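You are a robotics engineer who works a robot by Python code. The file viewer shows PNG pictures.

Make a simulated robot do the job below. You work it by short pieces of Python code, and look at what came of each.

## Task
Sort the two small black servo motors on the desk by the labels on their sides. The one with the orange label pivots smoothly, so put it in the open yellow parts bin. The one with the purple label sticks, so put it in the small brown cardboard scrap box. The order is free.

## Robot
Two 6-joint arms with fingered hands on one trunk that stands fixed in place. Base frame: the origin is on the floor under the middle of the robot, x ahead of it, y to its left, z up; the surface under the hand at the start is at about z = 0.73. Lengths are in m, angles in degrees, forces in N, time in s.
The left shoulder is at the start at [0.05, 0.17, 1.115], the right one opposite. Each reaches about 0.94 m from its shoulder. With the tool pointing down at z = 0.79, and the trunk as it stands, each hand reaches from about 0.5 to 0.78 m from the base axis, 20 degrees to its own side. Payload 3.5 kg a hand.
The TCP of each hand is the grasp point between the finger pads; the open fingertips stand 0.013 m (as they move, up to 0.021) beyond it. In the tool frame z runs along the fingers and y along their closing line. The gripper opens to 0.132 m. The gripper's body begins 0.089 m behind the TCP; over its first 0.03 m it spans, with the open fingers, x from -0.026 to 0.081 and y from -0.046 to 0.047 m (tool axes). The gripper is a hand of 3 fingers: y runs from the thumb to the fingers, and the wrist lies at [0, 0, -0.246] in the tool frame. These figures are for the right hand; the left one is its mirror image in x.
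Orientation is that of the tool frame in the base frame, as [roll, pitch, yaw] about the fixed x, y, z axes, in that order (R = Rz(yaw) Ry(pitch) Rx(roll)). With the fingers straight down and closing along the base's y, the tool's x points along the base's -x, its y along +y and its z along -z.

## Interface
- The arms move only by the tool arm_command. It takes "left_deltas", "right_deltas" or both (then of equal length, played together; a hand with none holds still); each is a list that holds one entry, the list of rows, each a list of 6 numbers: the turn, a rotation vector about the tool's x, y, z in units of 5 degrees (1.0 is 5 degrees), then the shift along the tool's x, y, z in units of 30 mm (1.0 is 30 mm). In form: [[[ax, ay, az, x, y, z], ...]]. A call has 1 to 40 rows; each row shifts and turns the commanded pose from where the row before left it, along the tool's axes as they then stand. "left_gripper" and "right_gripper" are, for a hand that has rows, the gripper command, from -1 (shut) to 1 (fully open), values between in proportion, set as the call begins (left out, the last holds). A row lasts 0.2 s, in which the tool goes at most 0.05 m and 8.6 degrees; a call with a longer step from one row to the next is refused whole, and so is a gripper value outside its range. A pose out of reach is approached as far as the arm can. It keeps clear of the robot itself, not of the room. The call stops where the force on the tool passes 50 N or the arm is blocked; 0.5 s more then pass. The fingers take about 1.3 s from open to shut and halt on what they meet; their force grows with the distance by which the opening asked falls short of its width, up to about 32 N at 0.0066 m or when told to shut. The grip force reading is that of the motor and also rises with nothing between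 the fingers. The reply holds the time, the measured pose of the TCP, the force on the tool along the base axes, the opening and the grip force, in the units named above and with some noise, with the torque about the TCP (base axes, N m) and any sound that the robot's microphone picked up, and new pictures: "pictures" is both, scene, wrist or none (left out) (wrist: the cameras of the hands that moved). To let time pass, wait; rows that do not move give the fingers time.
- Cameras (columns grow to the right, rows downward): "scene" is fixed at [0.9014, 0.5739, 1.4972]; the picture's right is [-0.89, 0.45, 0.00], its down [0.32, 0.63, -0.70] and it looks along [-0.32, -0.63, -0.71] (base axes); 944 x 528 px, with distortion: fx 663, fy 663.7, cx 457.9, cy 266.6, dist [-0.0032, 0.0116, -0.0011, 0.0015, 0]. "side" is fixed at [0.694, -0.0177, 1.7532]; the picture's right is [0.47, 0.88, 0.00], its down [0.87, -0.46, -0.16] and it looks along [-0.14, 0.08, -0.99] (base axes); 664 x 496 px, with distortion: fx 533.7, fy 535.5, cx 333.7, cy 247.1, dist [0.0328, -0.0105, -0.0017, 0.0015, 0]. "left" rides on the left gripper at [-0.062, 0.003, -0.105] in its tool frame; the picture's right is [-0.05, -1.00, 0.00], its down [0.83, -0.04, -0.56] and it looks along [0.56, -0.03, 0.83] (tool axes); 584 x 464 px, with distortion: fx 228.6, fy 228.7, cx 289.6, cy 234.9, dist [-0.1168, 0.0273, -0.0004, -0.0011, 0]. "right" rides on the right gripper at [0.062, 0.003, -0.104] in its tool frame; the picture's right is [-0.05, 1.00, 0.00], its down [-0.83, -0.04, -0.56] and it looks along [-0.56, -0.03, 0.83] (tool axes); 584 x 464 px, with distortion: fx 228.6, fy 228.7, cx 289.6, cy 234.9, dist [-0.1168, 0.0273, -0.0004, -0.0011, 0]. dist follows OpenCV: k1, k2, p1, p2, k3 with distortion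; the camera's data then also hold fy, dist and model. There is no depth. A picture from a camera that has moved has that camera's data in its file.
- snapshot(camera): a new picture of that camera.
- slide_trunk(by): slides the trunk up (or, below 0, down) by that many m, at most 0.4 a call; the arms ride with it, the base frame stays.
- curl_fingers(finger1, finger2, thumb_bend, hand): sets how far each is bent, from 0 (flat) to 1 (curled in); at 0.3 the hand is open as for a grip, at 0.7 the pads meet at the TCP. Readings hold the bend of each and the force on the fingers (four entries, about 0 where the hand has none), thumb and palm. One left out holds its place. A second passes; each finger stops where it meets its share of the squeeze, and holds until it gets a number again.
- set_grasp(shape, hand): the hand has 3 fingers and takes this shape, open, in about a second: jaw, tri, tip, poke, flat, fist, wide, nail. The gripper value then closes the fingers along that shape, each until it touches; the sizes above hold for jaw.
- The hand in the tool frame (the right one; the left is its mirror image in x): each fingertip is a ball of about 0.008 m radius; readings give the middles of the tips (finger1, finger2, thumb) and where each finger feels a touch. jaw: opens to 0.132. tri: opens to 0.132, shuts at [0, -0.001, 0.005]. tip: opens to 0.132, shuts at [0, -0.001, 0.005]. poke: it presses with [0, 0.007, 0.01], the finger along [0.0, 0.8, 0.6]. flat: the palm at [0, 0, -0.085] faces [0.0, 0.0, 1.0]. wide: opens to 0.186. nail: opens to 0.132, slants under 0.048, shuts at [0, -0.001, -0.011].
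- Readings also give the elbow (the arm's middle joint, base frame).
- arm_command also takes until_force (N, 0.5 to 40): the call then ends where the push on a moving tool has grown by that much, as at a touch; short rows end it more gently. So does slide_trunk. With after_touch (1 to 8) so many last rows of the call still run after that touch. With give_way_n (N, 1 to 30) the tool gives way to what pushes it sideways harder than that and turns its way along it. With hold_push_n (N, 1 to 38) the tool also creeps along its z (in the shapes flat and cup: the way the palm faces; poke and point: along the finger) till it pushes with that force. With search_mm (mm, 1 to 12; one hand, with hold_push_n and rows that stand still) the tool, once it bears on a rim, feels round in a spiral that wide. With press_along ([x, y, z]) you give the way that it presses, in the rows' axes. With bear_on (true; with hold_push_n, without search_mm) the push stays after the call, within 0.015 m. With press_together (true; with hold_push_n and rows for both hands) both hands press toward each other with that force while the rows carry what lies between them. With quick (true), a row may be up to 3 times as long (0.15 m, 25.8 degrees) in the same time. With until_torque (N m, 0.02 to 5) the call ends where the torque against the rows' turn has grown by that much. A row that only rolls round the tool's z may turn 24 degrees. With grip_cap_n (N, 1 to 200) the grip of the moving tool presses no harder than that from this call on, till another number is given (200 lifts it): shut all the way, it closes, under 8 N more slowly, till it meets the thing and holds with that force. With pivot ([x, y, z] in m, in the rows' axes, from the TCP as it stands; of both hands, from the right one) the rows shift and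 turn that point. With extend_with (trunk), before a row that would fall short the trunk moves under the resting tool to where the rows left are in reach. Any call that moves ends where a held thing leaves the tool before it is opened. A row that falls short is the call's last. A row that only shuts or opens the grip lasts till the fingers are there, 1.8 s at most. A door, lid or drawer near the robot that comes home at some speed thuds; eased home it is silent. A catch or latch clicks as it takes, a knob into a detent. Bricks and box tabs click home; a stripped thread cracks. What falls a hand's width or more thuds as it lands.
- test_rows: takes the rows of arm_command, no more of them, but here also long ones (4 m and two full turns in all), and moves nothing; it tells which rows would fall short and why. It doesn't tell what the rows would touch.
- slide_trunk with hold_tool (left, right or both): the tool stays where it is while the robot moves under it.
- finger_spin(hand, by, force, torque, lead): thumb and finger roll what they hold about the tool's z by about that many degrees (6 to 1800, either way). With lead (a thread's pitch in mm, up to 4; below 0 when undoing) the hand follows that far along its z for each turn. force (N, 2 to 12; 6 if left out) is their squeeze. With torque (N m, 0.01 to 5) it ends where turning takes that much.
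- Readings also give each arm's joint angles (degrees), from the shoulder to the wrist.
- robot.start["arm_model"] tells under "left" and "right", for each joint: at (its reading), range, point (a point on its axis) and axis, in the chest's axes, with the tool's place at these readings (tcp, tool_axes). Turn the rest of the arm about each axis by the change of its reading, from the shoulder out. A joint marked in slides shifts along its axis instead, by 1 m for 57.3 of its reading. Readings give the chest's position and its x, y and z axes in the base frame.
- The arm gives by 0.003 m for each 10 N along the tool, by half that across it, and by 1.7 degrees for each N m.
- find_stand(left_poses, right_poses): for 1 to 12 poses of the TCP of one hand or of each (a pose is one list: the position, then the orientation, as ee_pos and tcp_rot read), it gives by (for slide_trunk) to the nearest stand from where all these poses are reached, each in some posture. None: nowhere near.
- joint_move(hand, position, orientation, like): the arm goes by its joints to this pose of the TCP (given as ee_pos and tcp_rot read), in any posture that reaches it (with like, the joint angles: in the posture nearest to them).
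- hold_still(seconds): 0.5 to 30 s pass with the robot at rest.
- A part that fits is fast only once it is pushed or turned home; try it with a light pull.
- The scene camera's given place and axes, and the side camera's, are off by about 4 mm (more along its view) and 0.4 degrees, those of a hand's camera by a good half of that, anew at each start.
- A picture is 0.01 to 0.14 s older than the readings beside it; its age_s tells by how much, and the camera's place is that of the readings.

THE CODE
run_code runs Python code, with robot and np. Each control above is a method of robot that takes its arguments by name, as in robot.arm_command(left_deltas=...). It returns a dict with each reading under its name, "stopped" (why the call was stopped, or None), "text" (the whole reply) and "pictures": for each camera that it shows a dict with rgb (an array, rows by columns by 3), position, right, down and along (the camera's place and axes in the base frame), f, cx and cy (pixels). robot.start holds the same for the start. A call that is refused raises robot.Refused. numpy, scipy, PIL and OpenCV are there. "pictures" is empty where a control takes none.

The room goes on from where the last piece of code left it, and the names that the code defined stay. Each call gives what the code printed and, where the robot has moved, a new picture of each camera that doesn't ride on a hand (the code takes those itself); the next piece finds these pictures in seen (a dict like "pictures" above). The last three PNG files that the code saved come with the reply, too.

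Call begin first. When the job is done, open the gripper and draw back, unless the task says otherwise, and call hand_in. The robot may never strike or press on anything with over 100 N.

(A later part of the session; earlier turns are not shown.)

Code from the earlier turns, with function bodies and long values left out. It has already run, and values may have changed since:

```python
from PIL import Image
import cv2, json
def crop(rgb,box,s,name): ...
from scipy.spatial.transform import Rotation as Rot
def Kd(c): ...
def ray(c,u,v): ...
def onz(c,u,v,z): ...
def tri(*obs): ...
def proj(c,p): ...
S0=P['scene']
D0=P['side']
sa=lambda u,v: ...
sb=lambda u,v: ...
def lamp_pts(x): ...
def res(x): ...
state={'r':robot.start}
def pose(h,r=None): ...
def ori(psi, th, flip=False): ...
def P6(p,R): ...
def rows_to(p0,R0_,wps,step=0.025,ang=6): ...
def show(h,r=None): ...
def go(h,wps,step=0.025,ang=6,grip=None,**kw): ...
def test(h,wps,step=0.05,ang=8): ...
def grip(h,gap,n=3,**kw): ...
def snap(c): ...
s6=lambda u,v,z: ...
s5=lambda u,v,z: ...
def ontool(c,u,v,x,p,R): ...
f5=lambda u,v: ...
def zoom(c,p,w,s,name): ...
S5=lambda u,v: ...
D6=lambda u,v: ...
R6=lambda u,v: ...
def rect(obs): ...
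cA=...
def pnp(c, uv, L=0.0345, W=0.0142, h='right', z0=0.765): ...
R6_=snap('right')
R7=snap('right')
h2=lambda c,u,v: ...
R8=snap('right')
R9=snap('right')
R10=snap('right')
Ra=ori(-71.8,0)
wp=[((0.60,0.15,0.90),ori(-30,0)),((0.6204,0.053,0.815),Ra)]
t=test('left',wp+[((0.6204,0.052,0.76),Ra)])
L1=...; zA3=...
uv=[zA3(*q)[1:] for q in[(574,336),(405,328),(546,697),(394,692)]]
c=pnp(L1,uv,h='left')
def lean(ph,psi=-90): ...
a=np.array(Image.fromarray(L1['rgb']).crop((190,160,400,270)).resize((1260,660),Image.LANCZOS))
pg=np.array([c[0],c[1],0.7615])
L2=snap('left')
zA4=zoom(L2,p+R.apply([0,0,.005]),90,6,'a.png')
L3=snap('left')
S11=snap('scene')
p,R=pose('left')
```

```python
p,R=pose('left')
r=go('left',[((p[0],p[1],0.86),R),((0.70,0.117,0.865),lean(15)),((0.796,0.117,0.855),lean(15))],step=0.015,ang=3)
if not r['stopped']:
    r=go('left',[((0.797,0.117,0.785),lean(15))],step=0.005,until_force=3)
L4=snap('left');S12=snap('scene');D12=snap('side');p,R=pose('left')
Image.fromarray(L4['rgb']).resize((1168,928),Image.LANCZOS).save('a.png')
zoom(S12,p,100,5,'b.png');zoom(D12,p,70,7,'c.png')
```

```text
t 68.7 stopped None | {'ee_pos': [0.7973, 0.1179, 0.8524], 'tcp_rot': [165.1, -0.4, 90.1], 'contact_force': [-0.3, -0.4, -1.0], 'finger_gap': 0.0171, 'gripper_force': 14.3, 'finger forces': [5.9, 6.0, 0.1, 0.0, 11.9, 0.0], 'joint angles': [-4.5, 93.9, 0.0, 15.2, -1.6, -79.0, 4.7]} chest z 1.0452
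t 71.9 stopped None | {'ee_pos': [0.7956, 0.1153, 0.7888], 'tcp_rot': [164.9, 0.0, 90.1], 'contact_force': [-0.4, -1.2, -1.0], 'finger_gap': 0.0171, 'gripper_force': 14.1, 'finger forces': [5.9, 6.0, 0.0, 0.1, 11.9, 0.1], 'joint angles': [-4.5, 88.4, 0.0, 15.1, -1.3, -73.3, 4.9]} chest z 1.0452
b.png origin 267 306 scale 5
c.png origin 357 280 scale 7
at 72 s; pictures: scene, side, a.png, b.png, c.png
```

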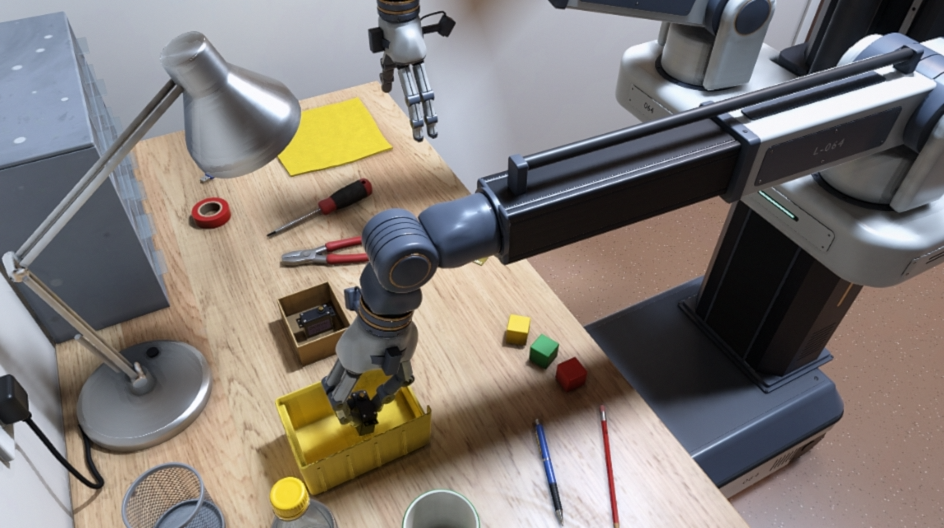

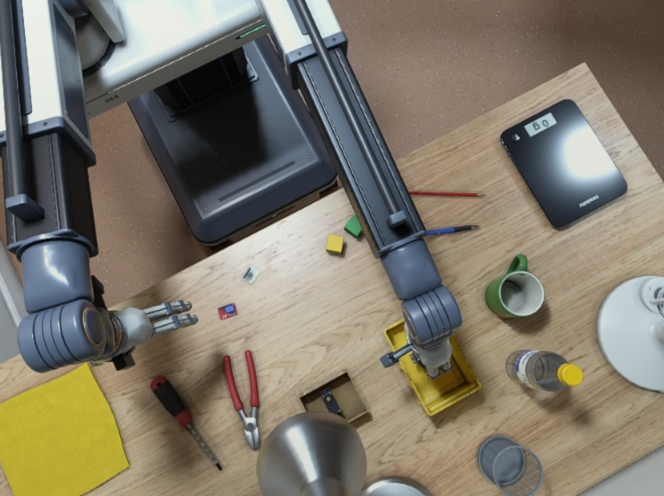

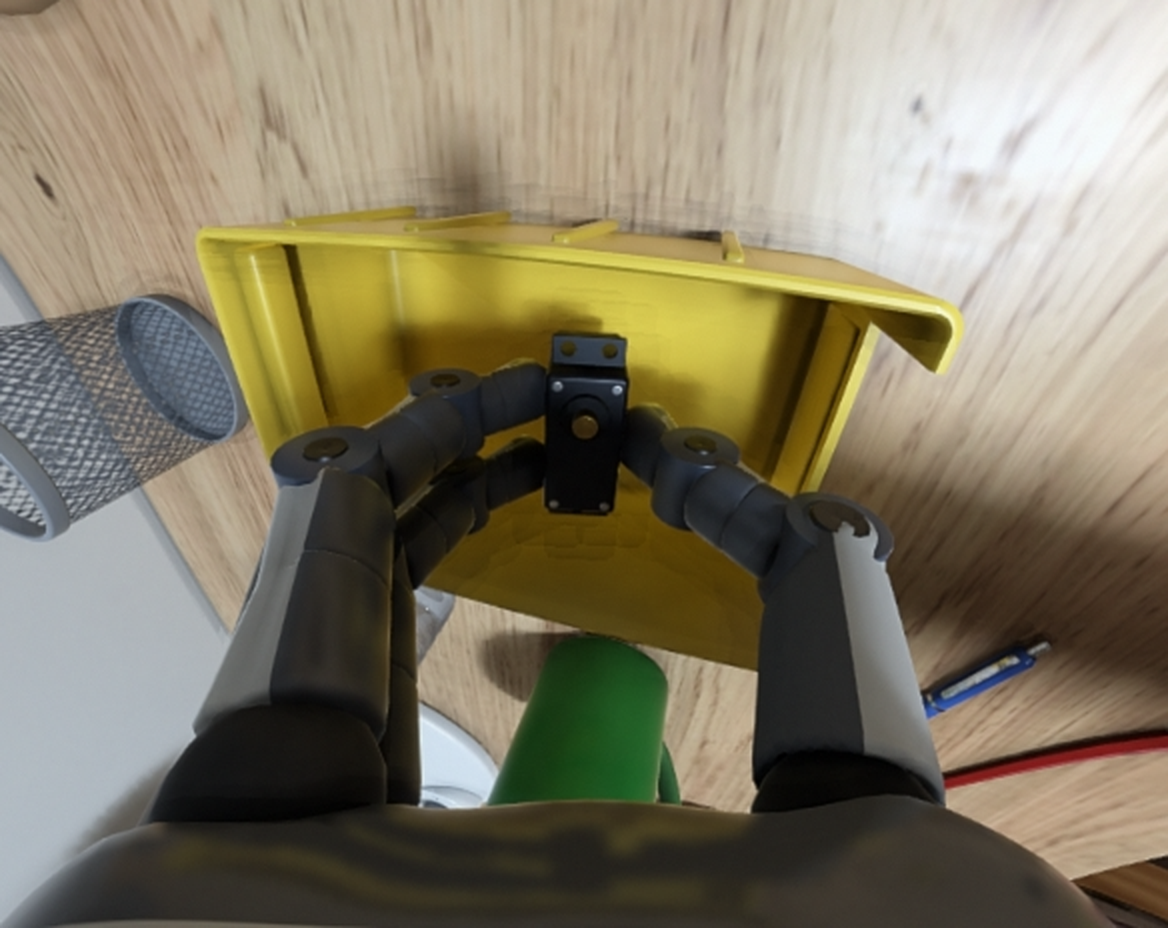

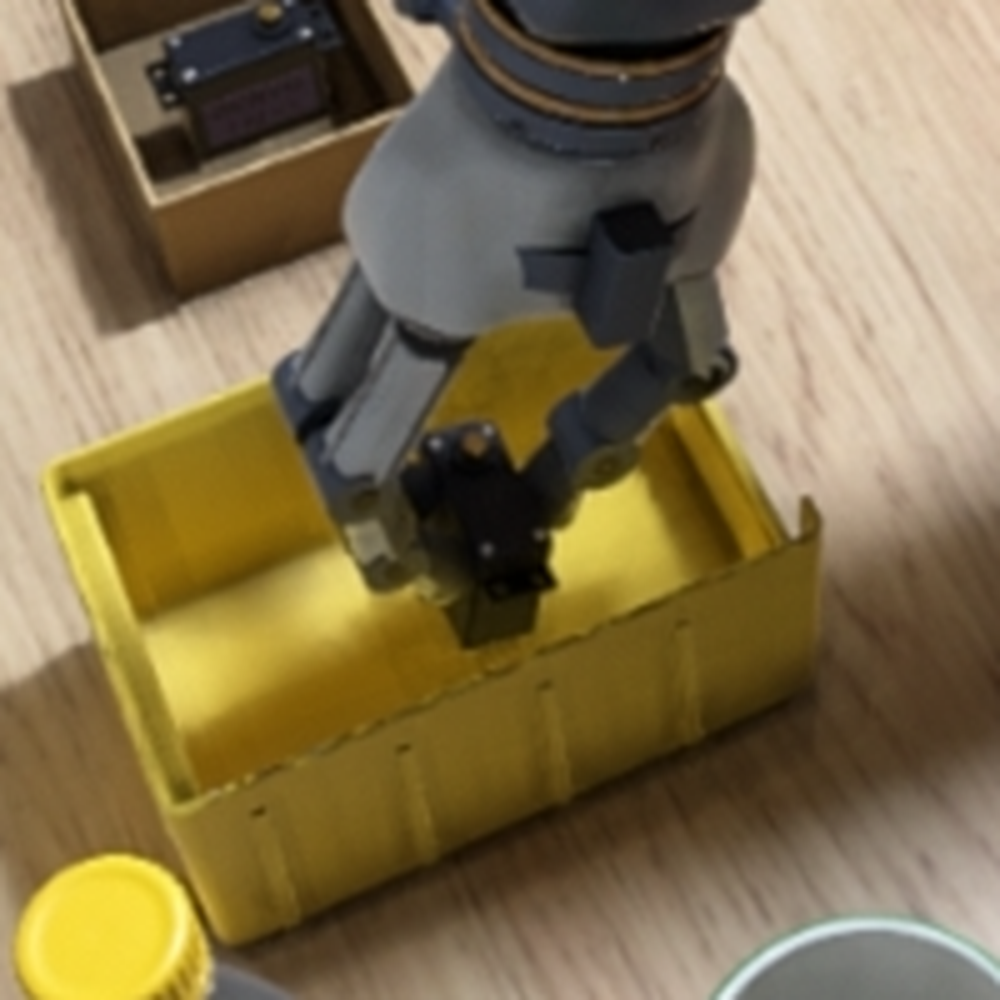

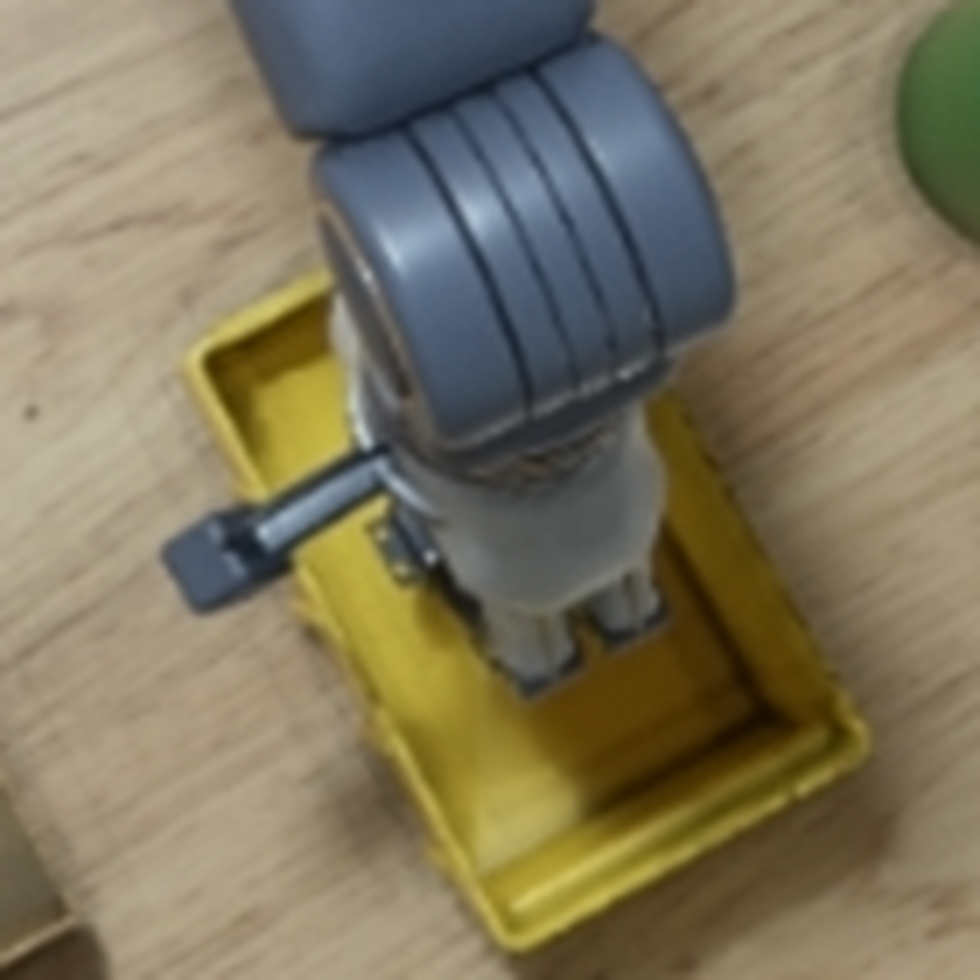

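```python
r=go('left',[((0.798,0.117,0.772),lean(14))],step=0.003,until_force=3)
if not r['stopped']:
    r=go('left',[((0.798,0.117,0.758),lean(14))],step=0.001,until_force=2.5)
r=robot.hold_still(seconds=0.6);state['r']=r;show('left');print(r['left_torque'])
L5=snap('left');S13=snap('scene');p,R=pose('left')
Image.fromarray(L5['rgb']).resize((1168,928),Image.LANCZOS).save('a.png')
zoom(S13,p,100,5,'b.png')
```

```text
t 73.7 stopped None | {'ee_pos': [0.7994, 0.1178, 0.771], 'tcp_rot': [166.1, 0.0, 90.1], 'contact_force': [0.1, 1.7, -0.1], 'finger_gap': 0.0171, 'gripper_force': 14.2, 'finger forces': [5.9, 5.9, 0.0, 0.0, 11.9, 0.1], 'joint angles': [-4.3, 87.1, 0.0, 15.5, -1.1, -73.2, 4.6]} chest z 1.0452
t 75.5 stopped stopped in row 6 (left hand): the force on the tool changed by as much as was asked; the commanded pose now lies on the row's line, as far along as the tool got | {'ee_pos': [0.7966, 0.1177, 0.7679], 'tcp_rot': [166.2, -0.1, 90.0], 'contact_force': [0.5, -0.4, 0.7], 'finger_gap': 0.0176, 'gripper_force': 14.5, 'finger forces': [6.6, 6.4, 0.1, 0.0, 13.1, 0.0], 'joint angles': [-4.4, 86.8, 0.0, 15.5, -1.2, -73.0, 4.7]} chest z 1.0452
t 76.1 stopped None | {'ee_pos': [0.7967, 0.1178, 0.7679], 'tcp_rot': [166.2, -0.1, 90.2], 'contact_force': [-0.2, -0.2, 0.1], 'finger_gap': 0.0176, 'gripper_force': 14.2, 'finger forces': [6.6, 6.4, 0.0, 0.0, 13.1, 0.0], 'joint angles': [-4.4, 86.8, 0.0, 15.5, -1.2, -73.0, 4.7]} chest z 1.0452
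[-0.03, -0.03, -0.03]
b.png origin 268 317 scale 5
at 76 s; pictures: scene, side, a.png, b.png
```

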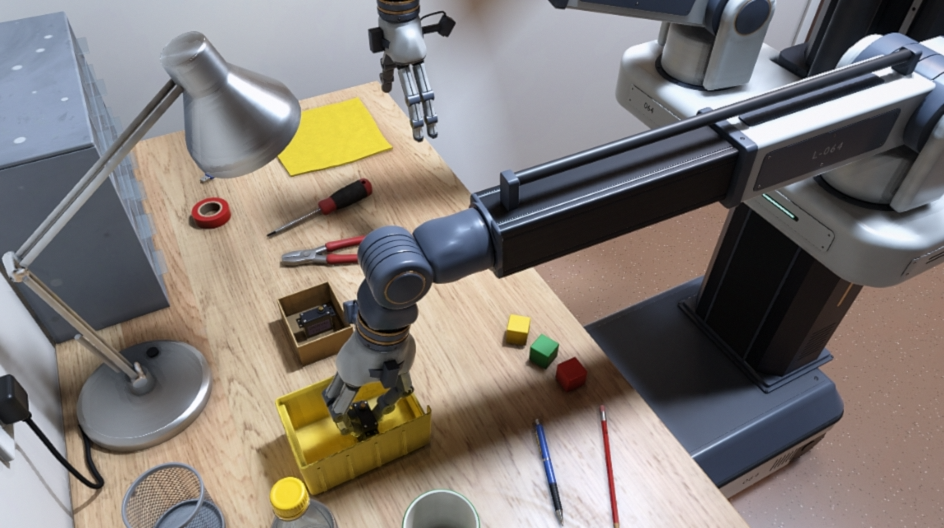

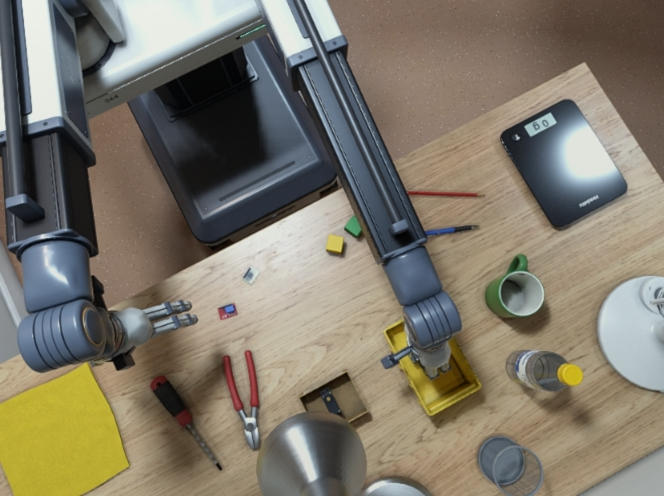

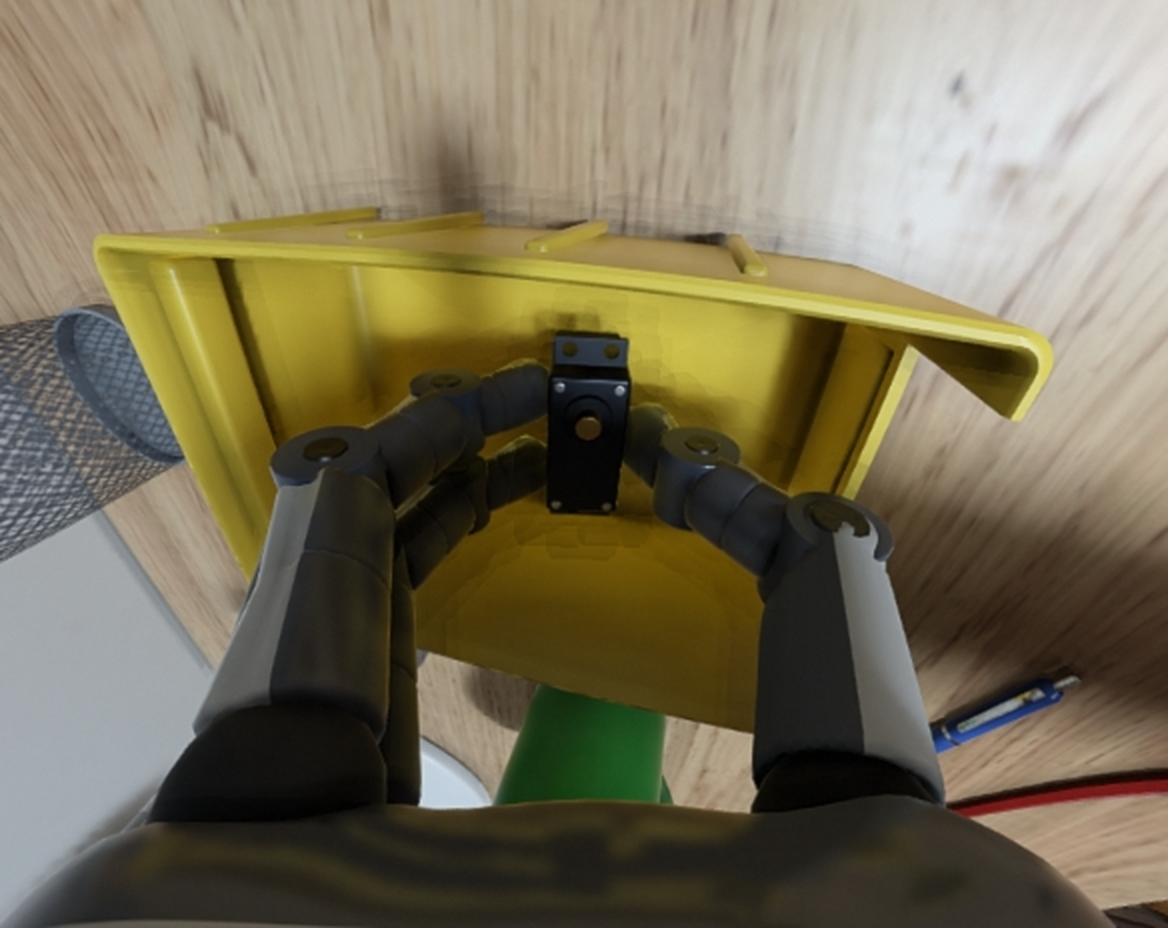

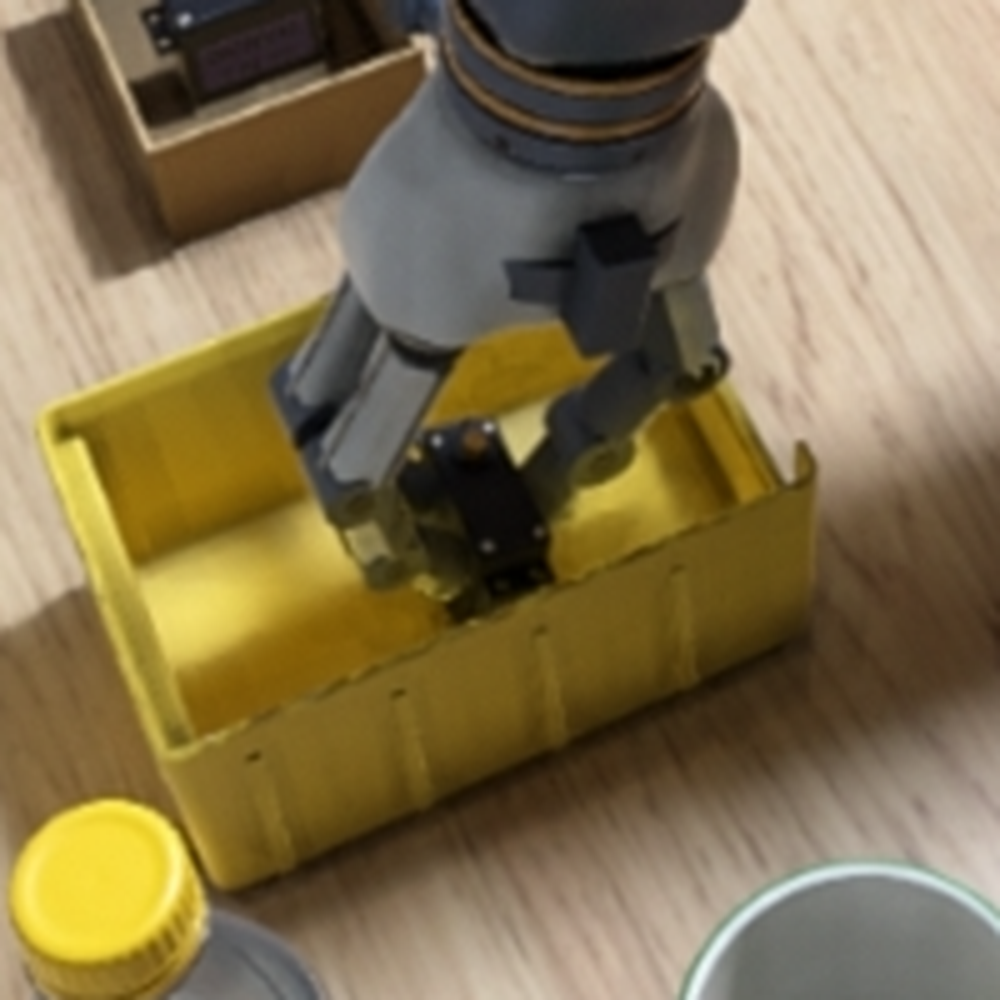

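```python
r=grip('left',0.027,n=3)
r=grip('left',0.038,n=4)
L6=snap('left')
Image.fromarray(L6['rgb']).resize((1168,928),Image.LANCZOS).save('a.png')
if max(r['left_finger forces'])<1:
    r=go('left',[((0.799,0.117,0.80),lean(15)),((0.79,0.117,0.85),lean(15))],step=0.005,until_force=3)
L7=snap('left')
Image.fromarray(L7['rgb']).resize((1168,928),Image.LANCZOS).save('b.png')
```

```text
t 77.5 stopped None | {'ee_pos': [0.7967, 0.1178, 0.7679], 'tcp_rot': [166.2, -0.1, 90.2], 'contact_force': [0.1, -0.6, 0.4], 'finger_gap': 0.0273, 'gripper_force': 0.0, 'finger forces': [0.0, 0.1, 0.0, 0.0, 0.0, 0.0], 'joint angles': [-4.4, 86.8, 0.0, 15.5, -1.2, -73.0, 4.7]} chest z 1.0452
t 78.8 stopped None | {'ee_pos': [0.7967, 0.1178, 0.768], 'tcp_rot': [166.2, -0.1, 90.2], 'contact_force': [-0.6, -0.9, 0.3], 'finger_gap': 0.0391, 'gripper_force': 0.1, 'finger forces': [0.0, 0.0, 0.0, 0.1, 0.1, 0.1], 'joint angles': [-4.4, 86.8, 0.0, 15.5, -1.2, -73.0, 4.7]} chest z 1.0452
t 82.8 stopped None | {'ee_pos': [0.7909, 0.1176, 0.8495], 'tcp_rot': [164.8, 0.2, 89.7], 'contact_force': [1.0, 0.2, 1.0], 'finger_gap': 0.0391, 'gripper_force': 0.0, 'finger forces': [0.0, 0.0, 0.0, 0.1, 0.1, 0.0], 'joint angles': [-4.3, 93.6, 0.0, 14.8, -0.9, -78.4, 4.0]} chest z 1.0452
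at 83 s; pictures: scene, side, a.png, b.png
```

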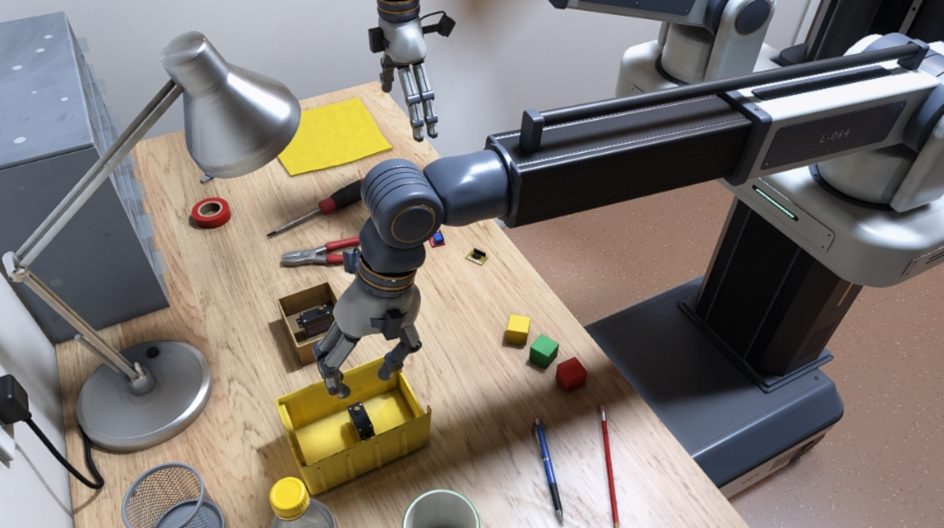

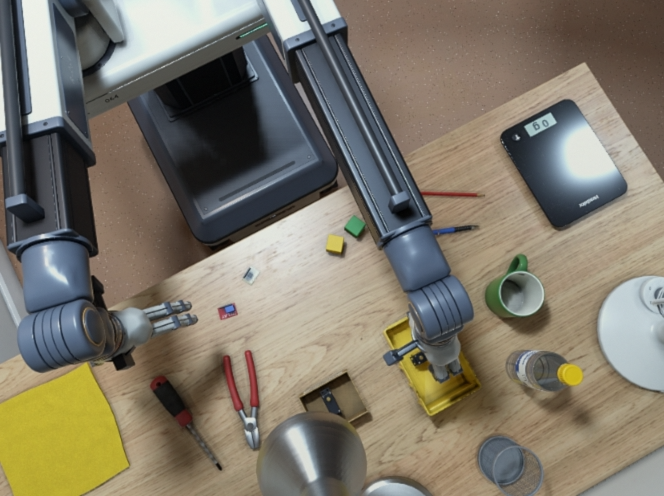

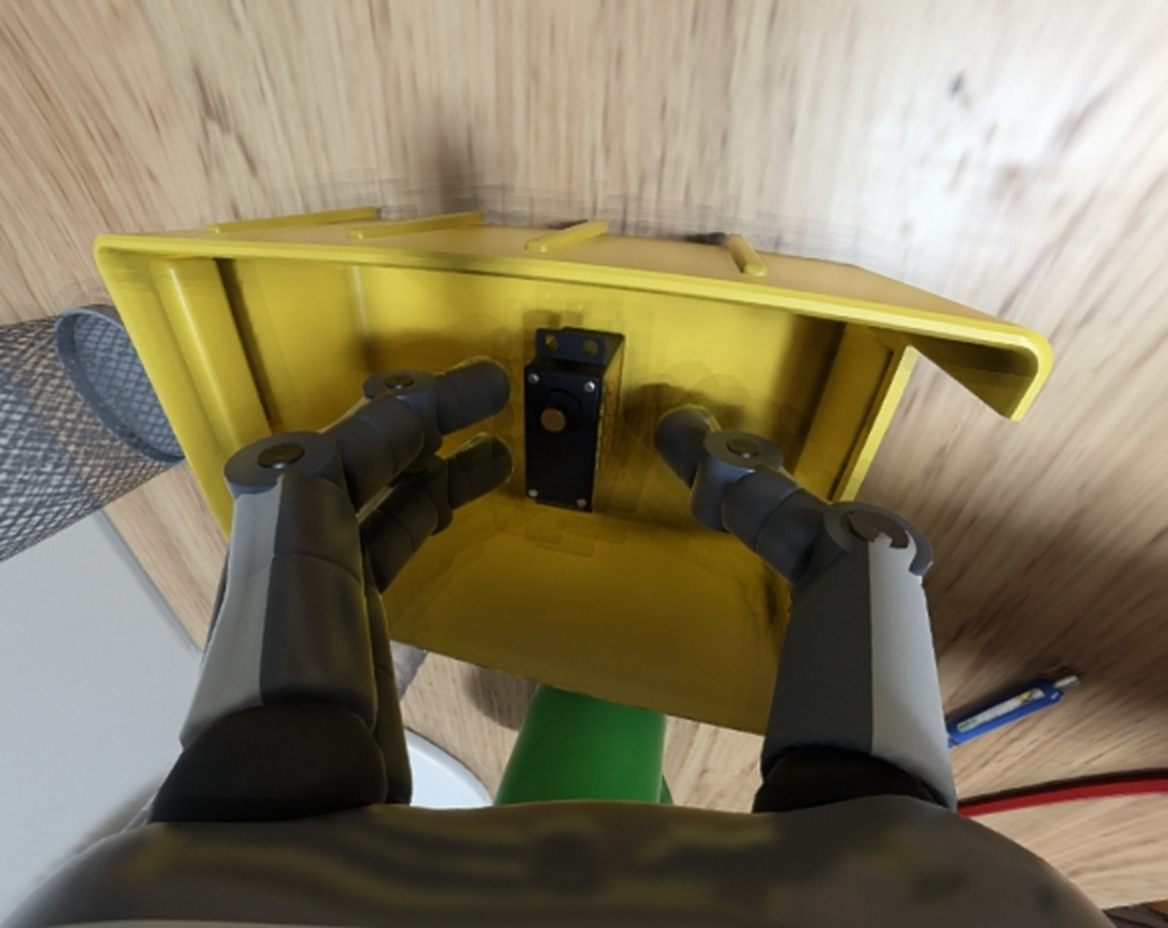

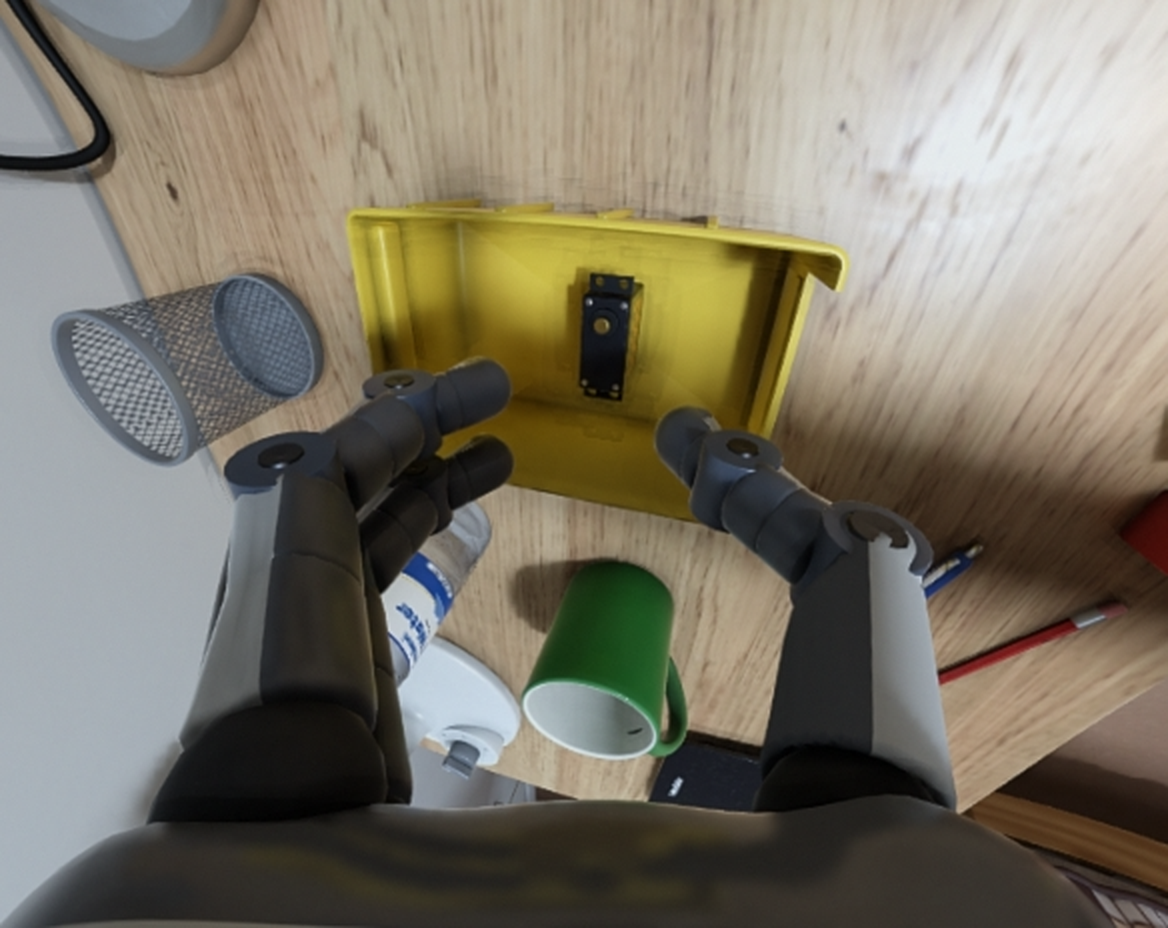

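```python
go('left',[((0.72,0.13,0.91),lean(10))],step=0.02)
go('left',[((0.58,0.30,0.97),ori(0,0))],grip=1)
r=robot.slide_trunk(by=0.07);state['r']=r
r=robot.hold_still(seconds=2);state['r']=r;show('left');show('right')
SF=snap('scene');DF=snap('side')
Image.fromarray(np.vstack([S0['rgb'],SF['rgb']])).save('a.png')
Image.fromarray(np.abs(DF['rgb'].astype(int)-D0['rgb']).clip(0,127).astype(np.uint8)*2).resize((996,744)).save('b.png')
crop(SF['rgb'],(260,265,450,505),4,'c.png')
```

```text
t 84.3 stopped None | {'ee_pos': [0.7194, 0.1298, 0.9086], 'tcp_rot': [169.9, 0.2, 90.1], 'contact_force': [1.1, -0.3, -0.1], 'finger_gap': 0.0387, 'gripper_force': 0.2, 'finger forces': [0.1, 0.0, 0.0, 0.0, 0.0, 0.1], 'joint angles': [-3.7, 99.7, 0.0, 12.3, -0.5, -89.4, 3.7]} chest z 1.0452
t 87.8 stopped None | {'ee_pos': [0.5806, 0.2986, 0.9725], 'tcp_rot': [179.9, -0.1, 179.7], 'contact_force': [-0.2, -0.2, -0.2], 'finger_gap': 0.1318, 'gripper_force': 0.1, 'finger forces': [0.1, 0.0, 0.1, 0.1, 0.0, 0.1], 'joint angles': [13.7, 107.7, 0.0, 8.7, -0.1, -107.6, 76.1]} chest z 1.0452
t 91.2 stopped None | {'ee_pos': [0.5792, 0.2996, 1.0417], 'tcp_rot': [179.9, -0.2, 179.6], 'contact_force': [0.6, 0.2, 0.4], 'finger_gap': 0.1318, 'gripper_force': 0.0, 'finger forces': [0.0, 0.0, 0.0, 0.0, 0.0, 0.1], 'joint angles': [13.7, 107.7, 0.0, 8.7, -0.1, -107.7, 75.9]} chest z 1.1159
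t 91.2 stopped None | {'ee_pos': [0.5604, -0.2692, 1.0013], 'tcp_rot': [-179.8, 0.0, -180.0], 'contact_force': [-0.6, -0.5, -0.4], 'finger_gap': 0.1312, 'gripper_force': 0.1, 'finger forces': [0.0, 0.0, 0.0, 0.0, 0.0, 0.1], 'joint angles': [10.9, 104.3, 0.0, 6.6, -0.2, -104.2, -100.8]} chest z 1.1159
at 91 s; pictures: scene, side, a.png, b.png, c.png
```

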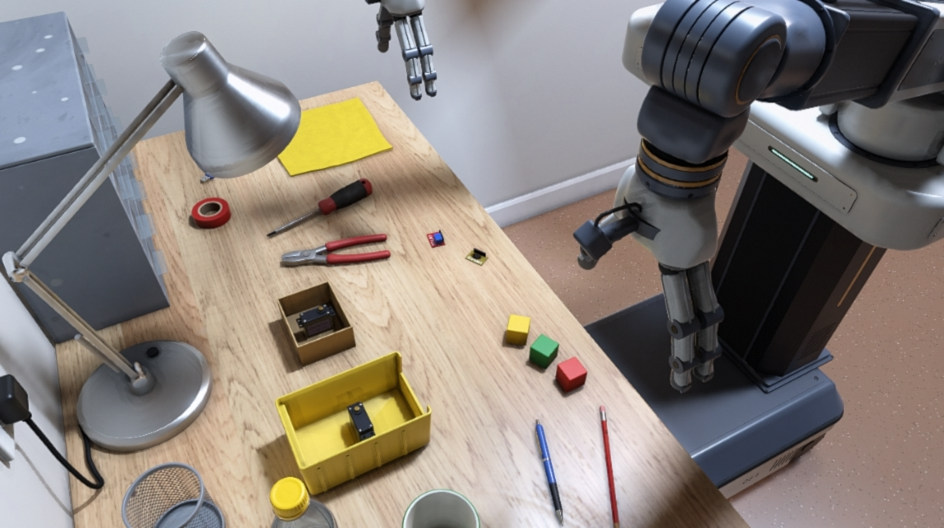

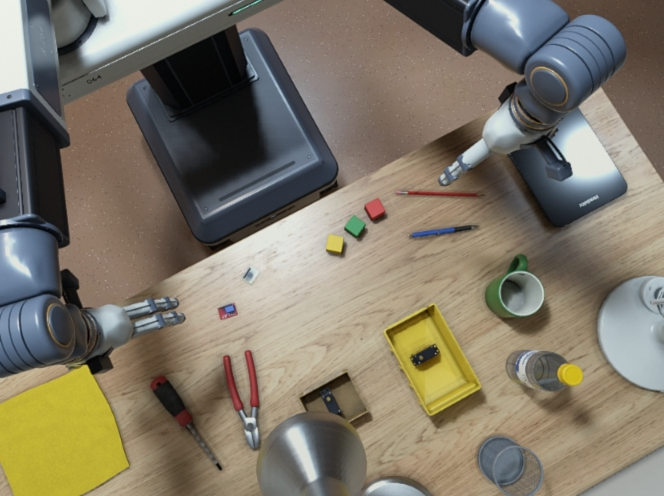

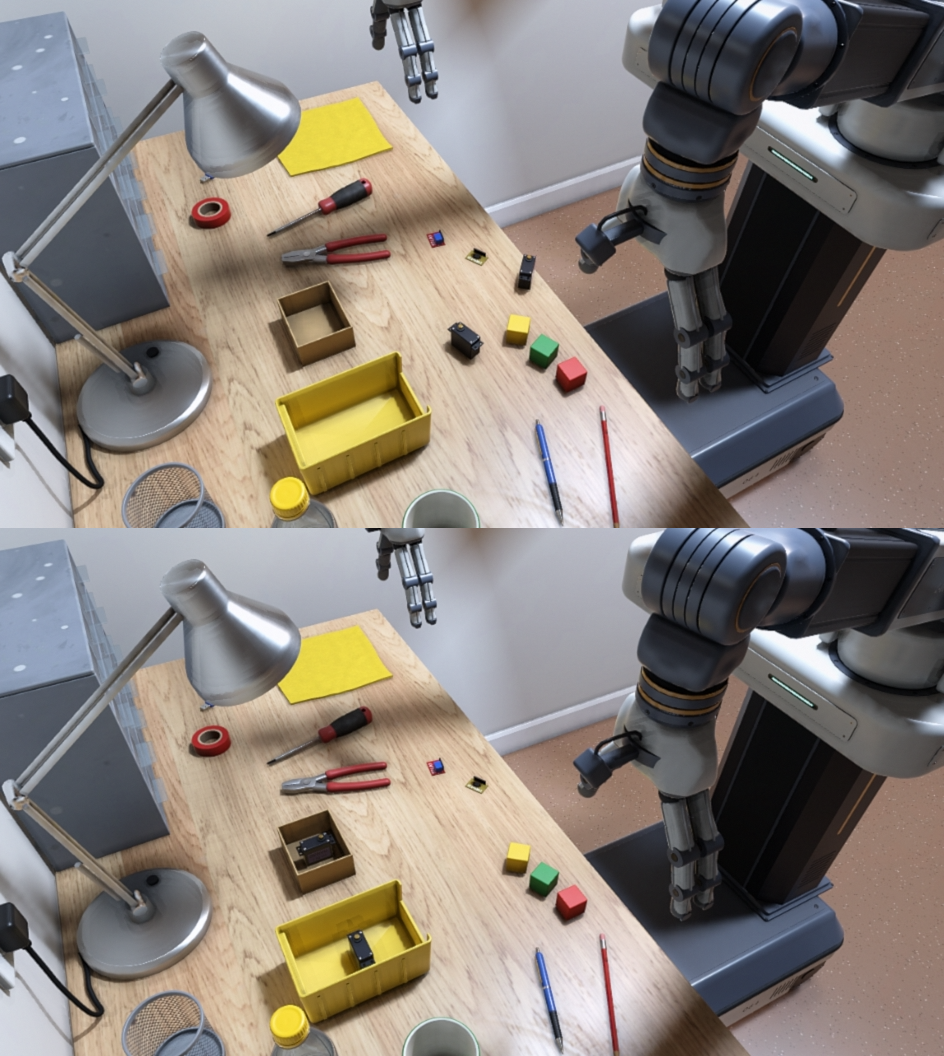

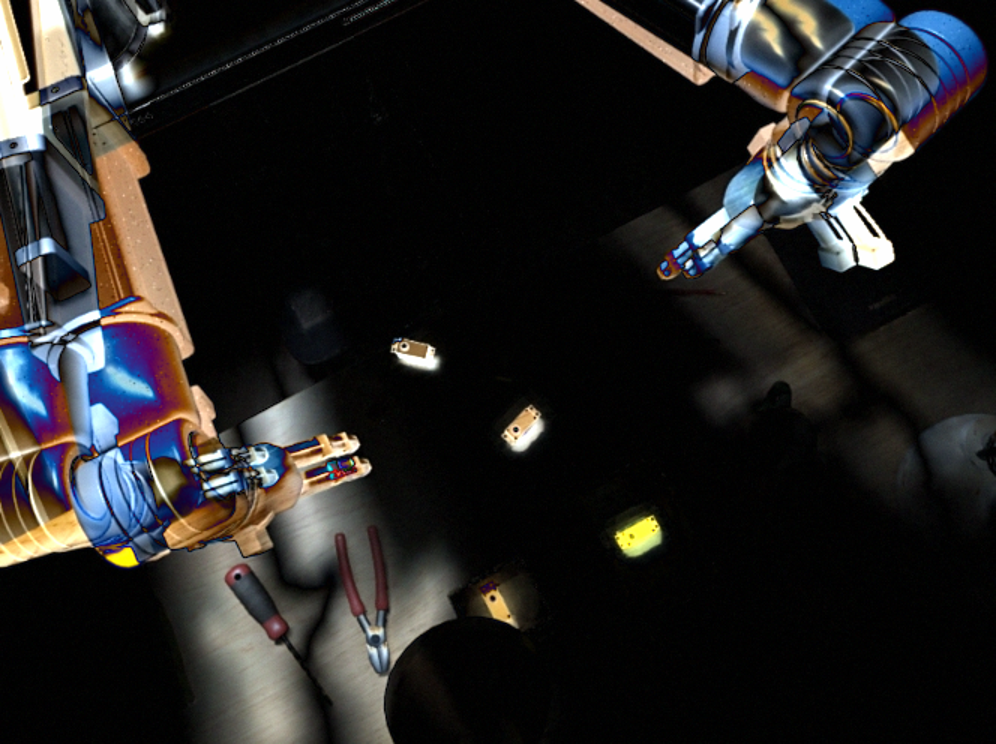

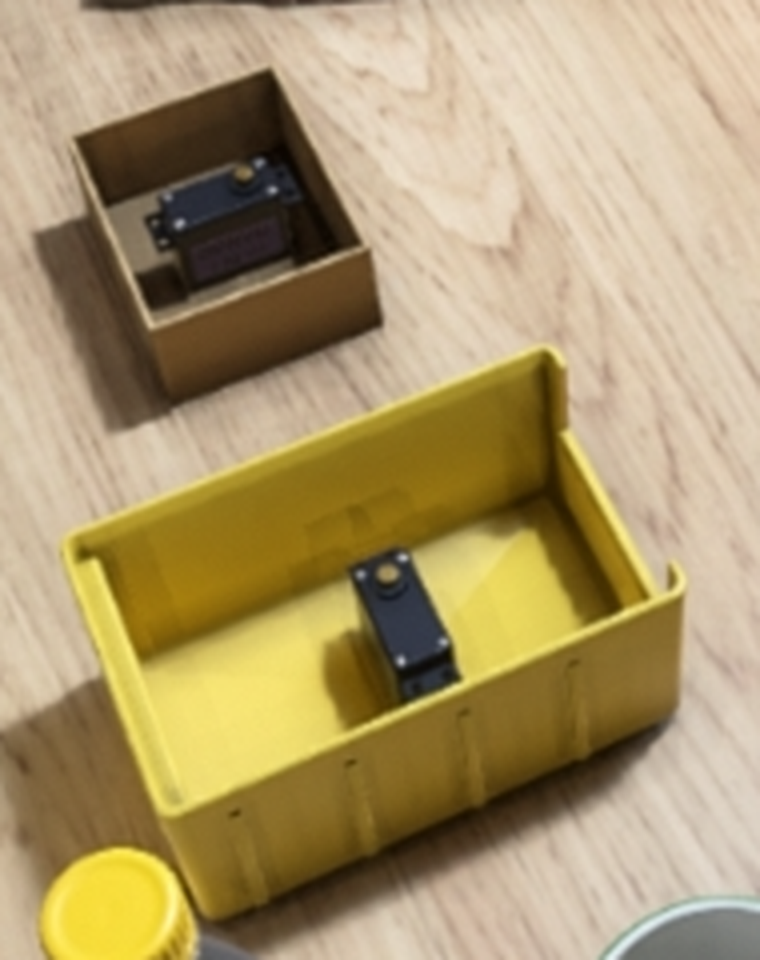

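Request:
hand_in()

```text
Handed in.
```

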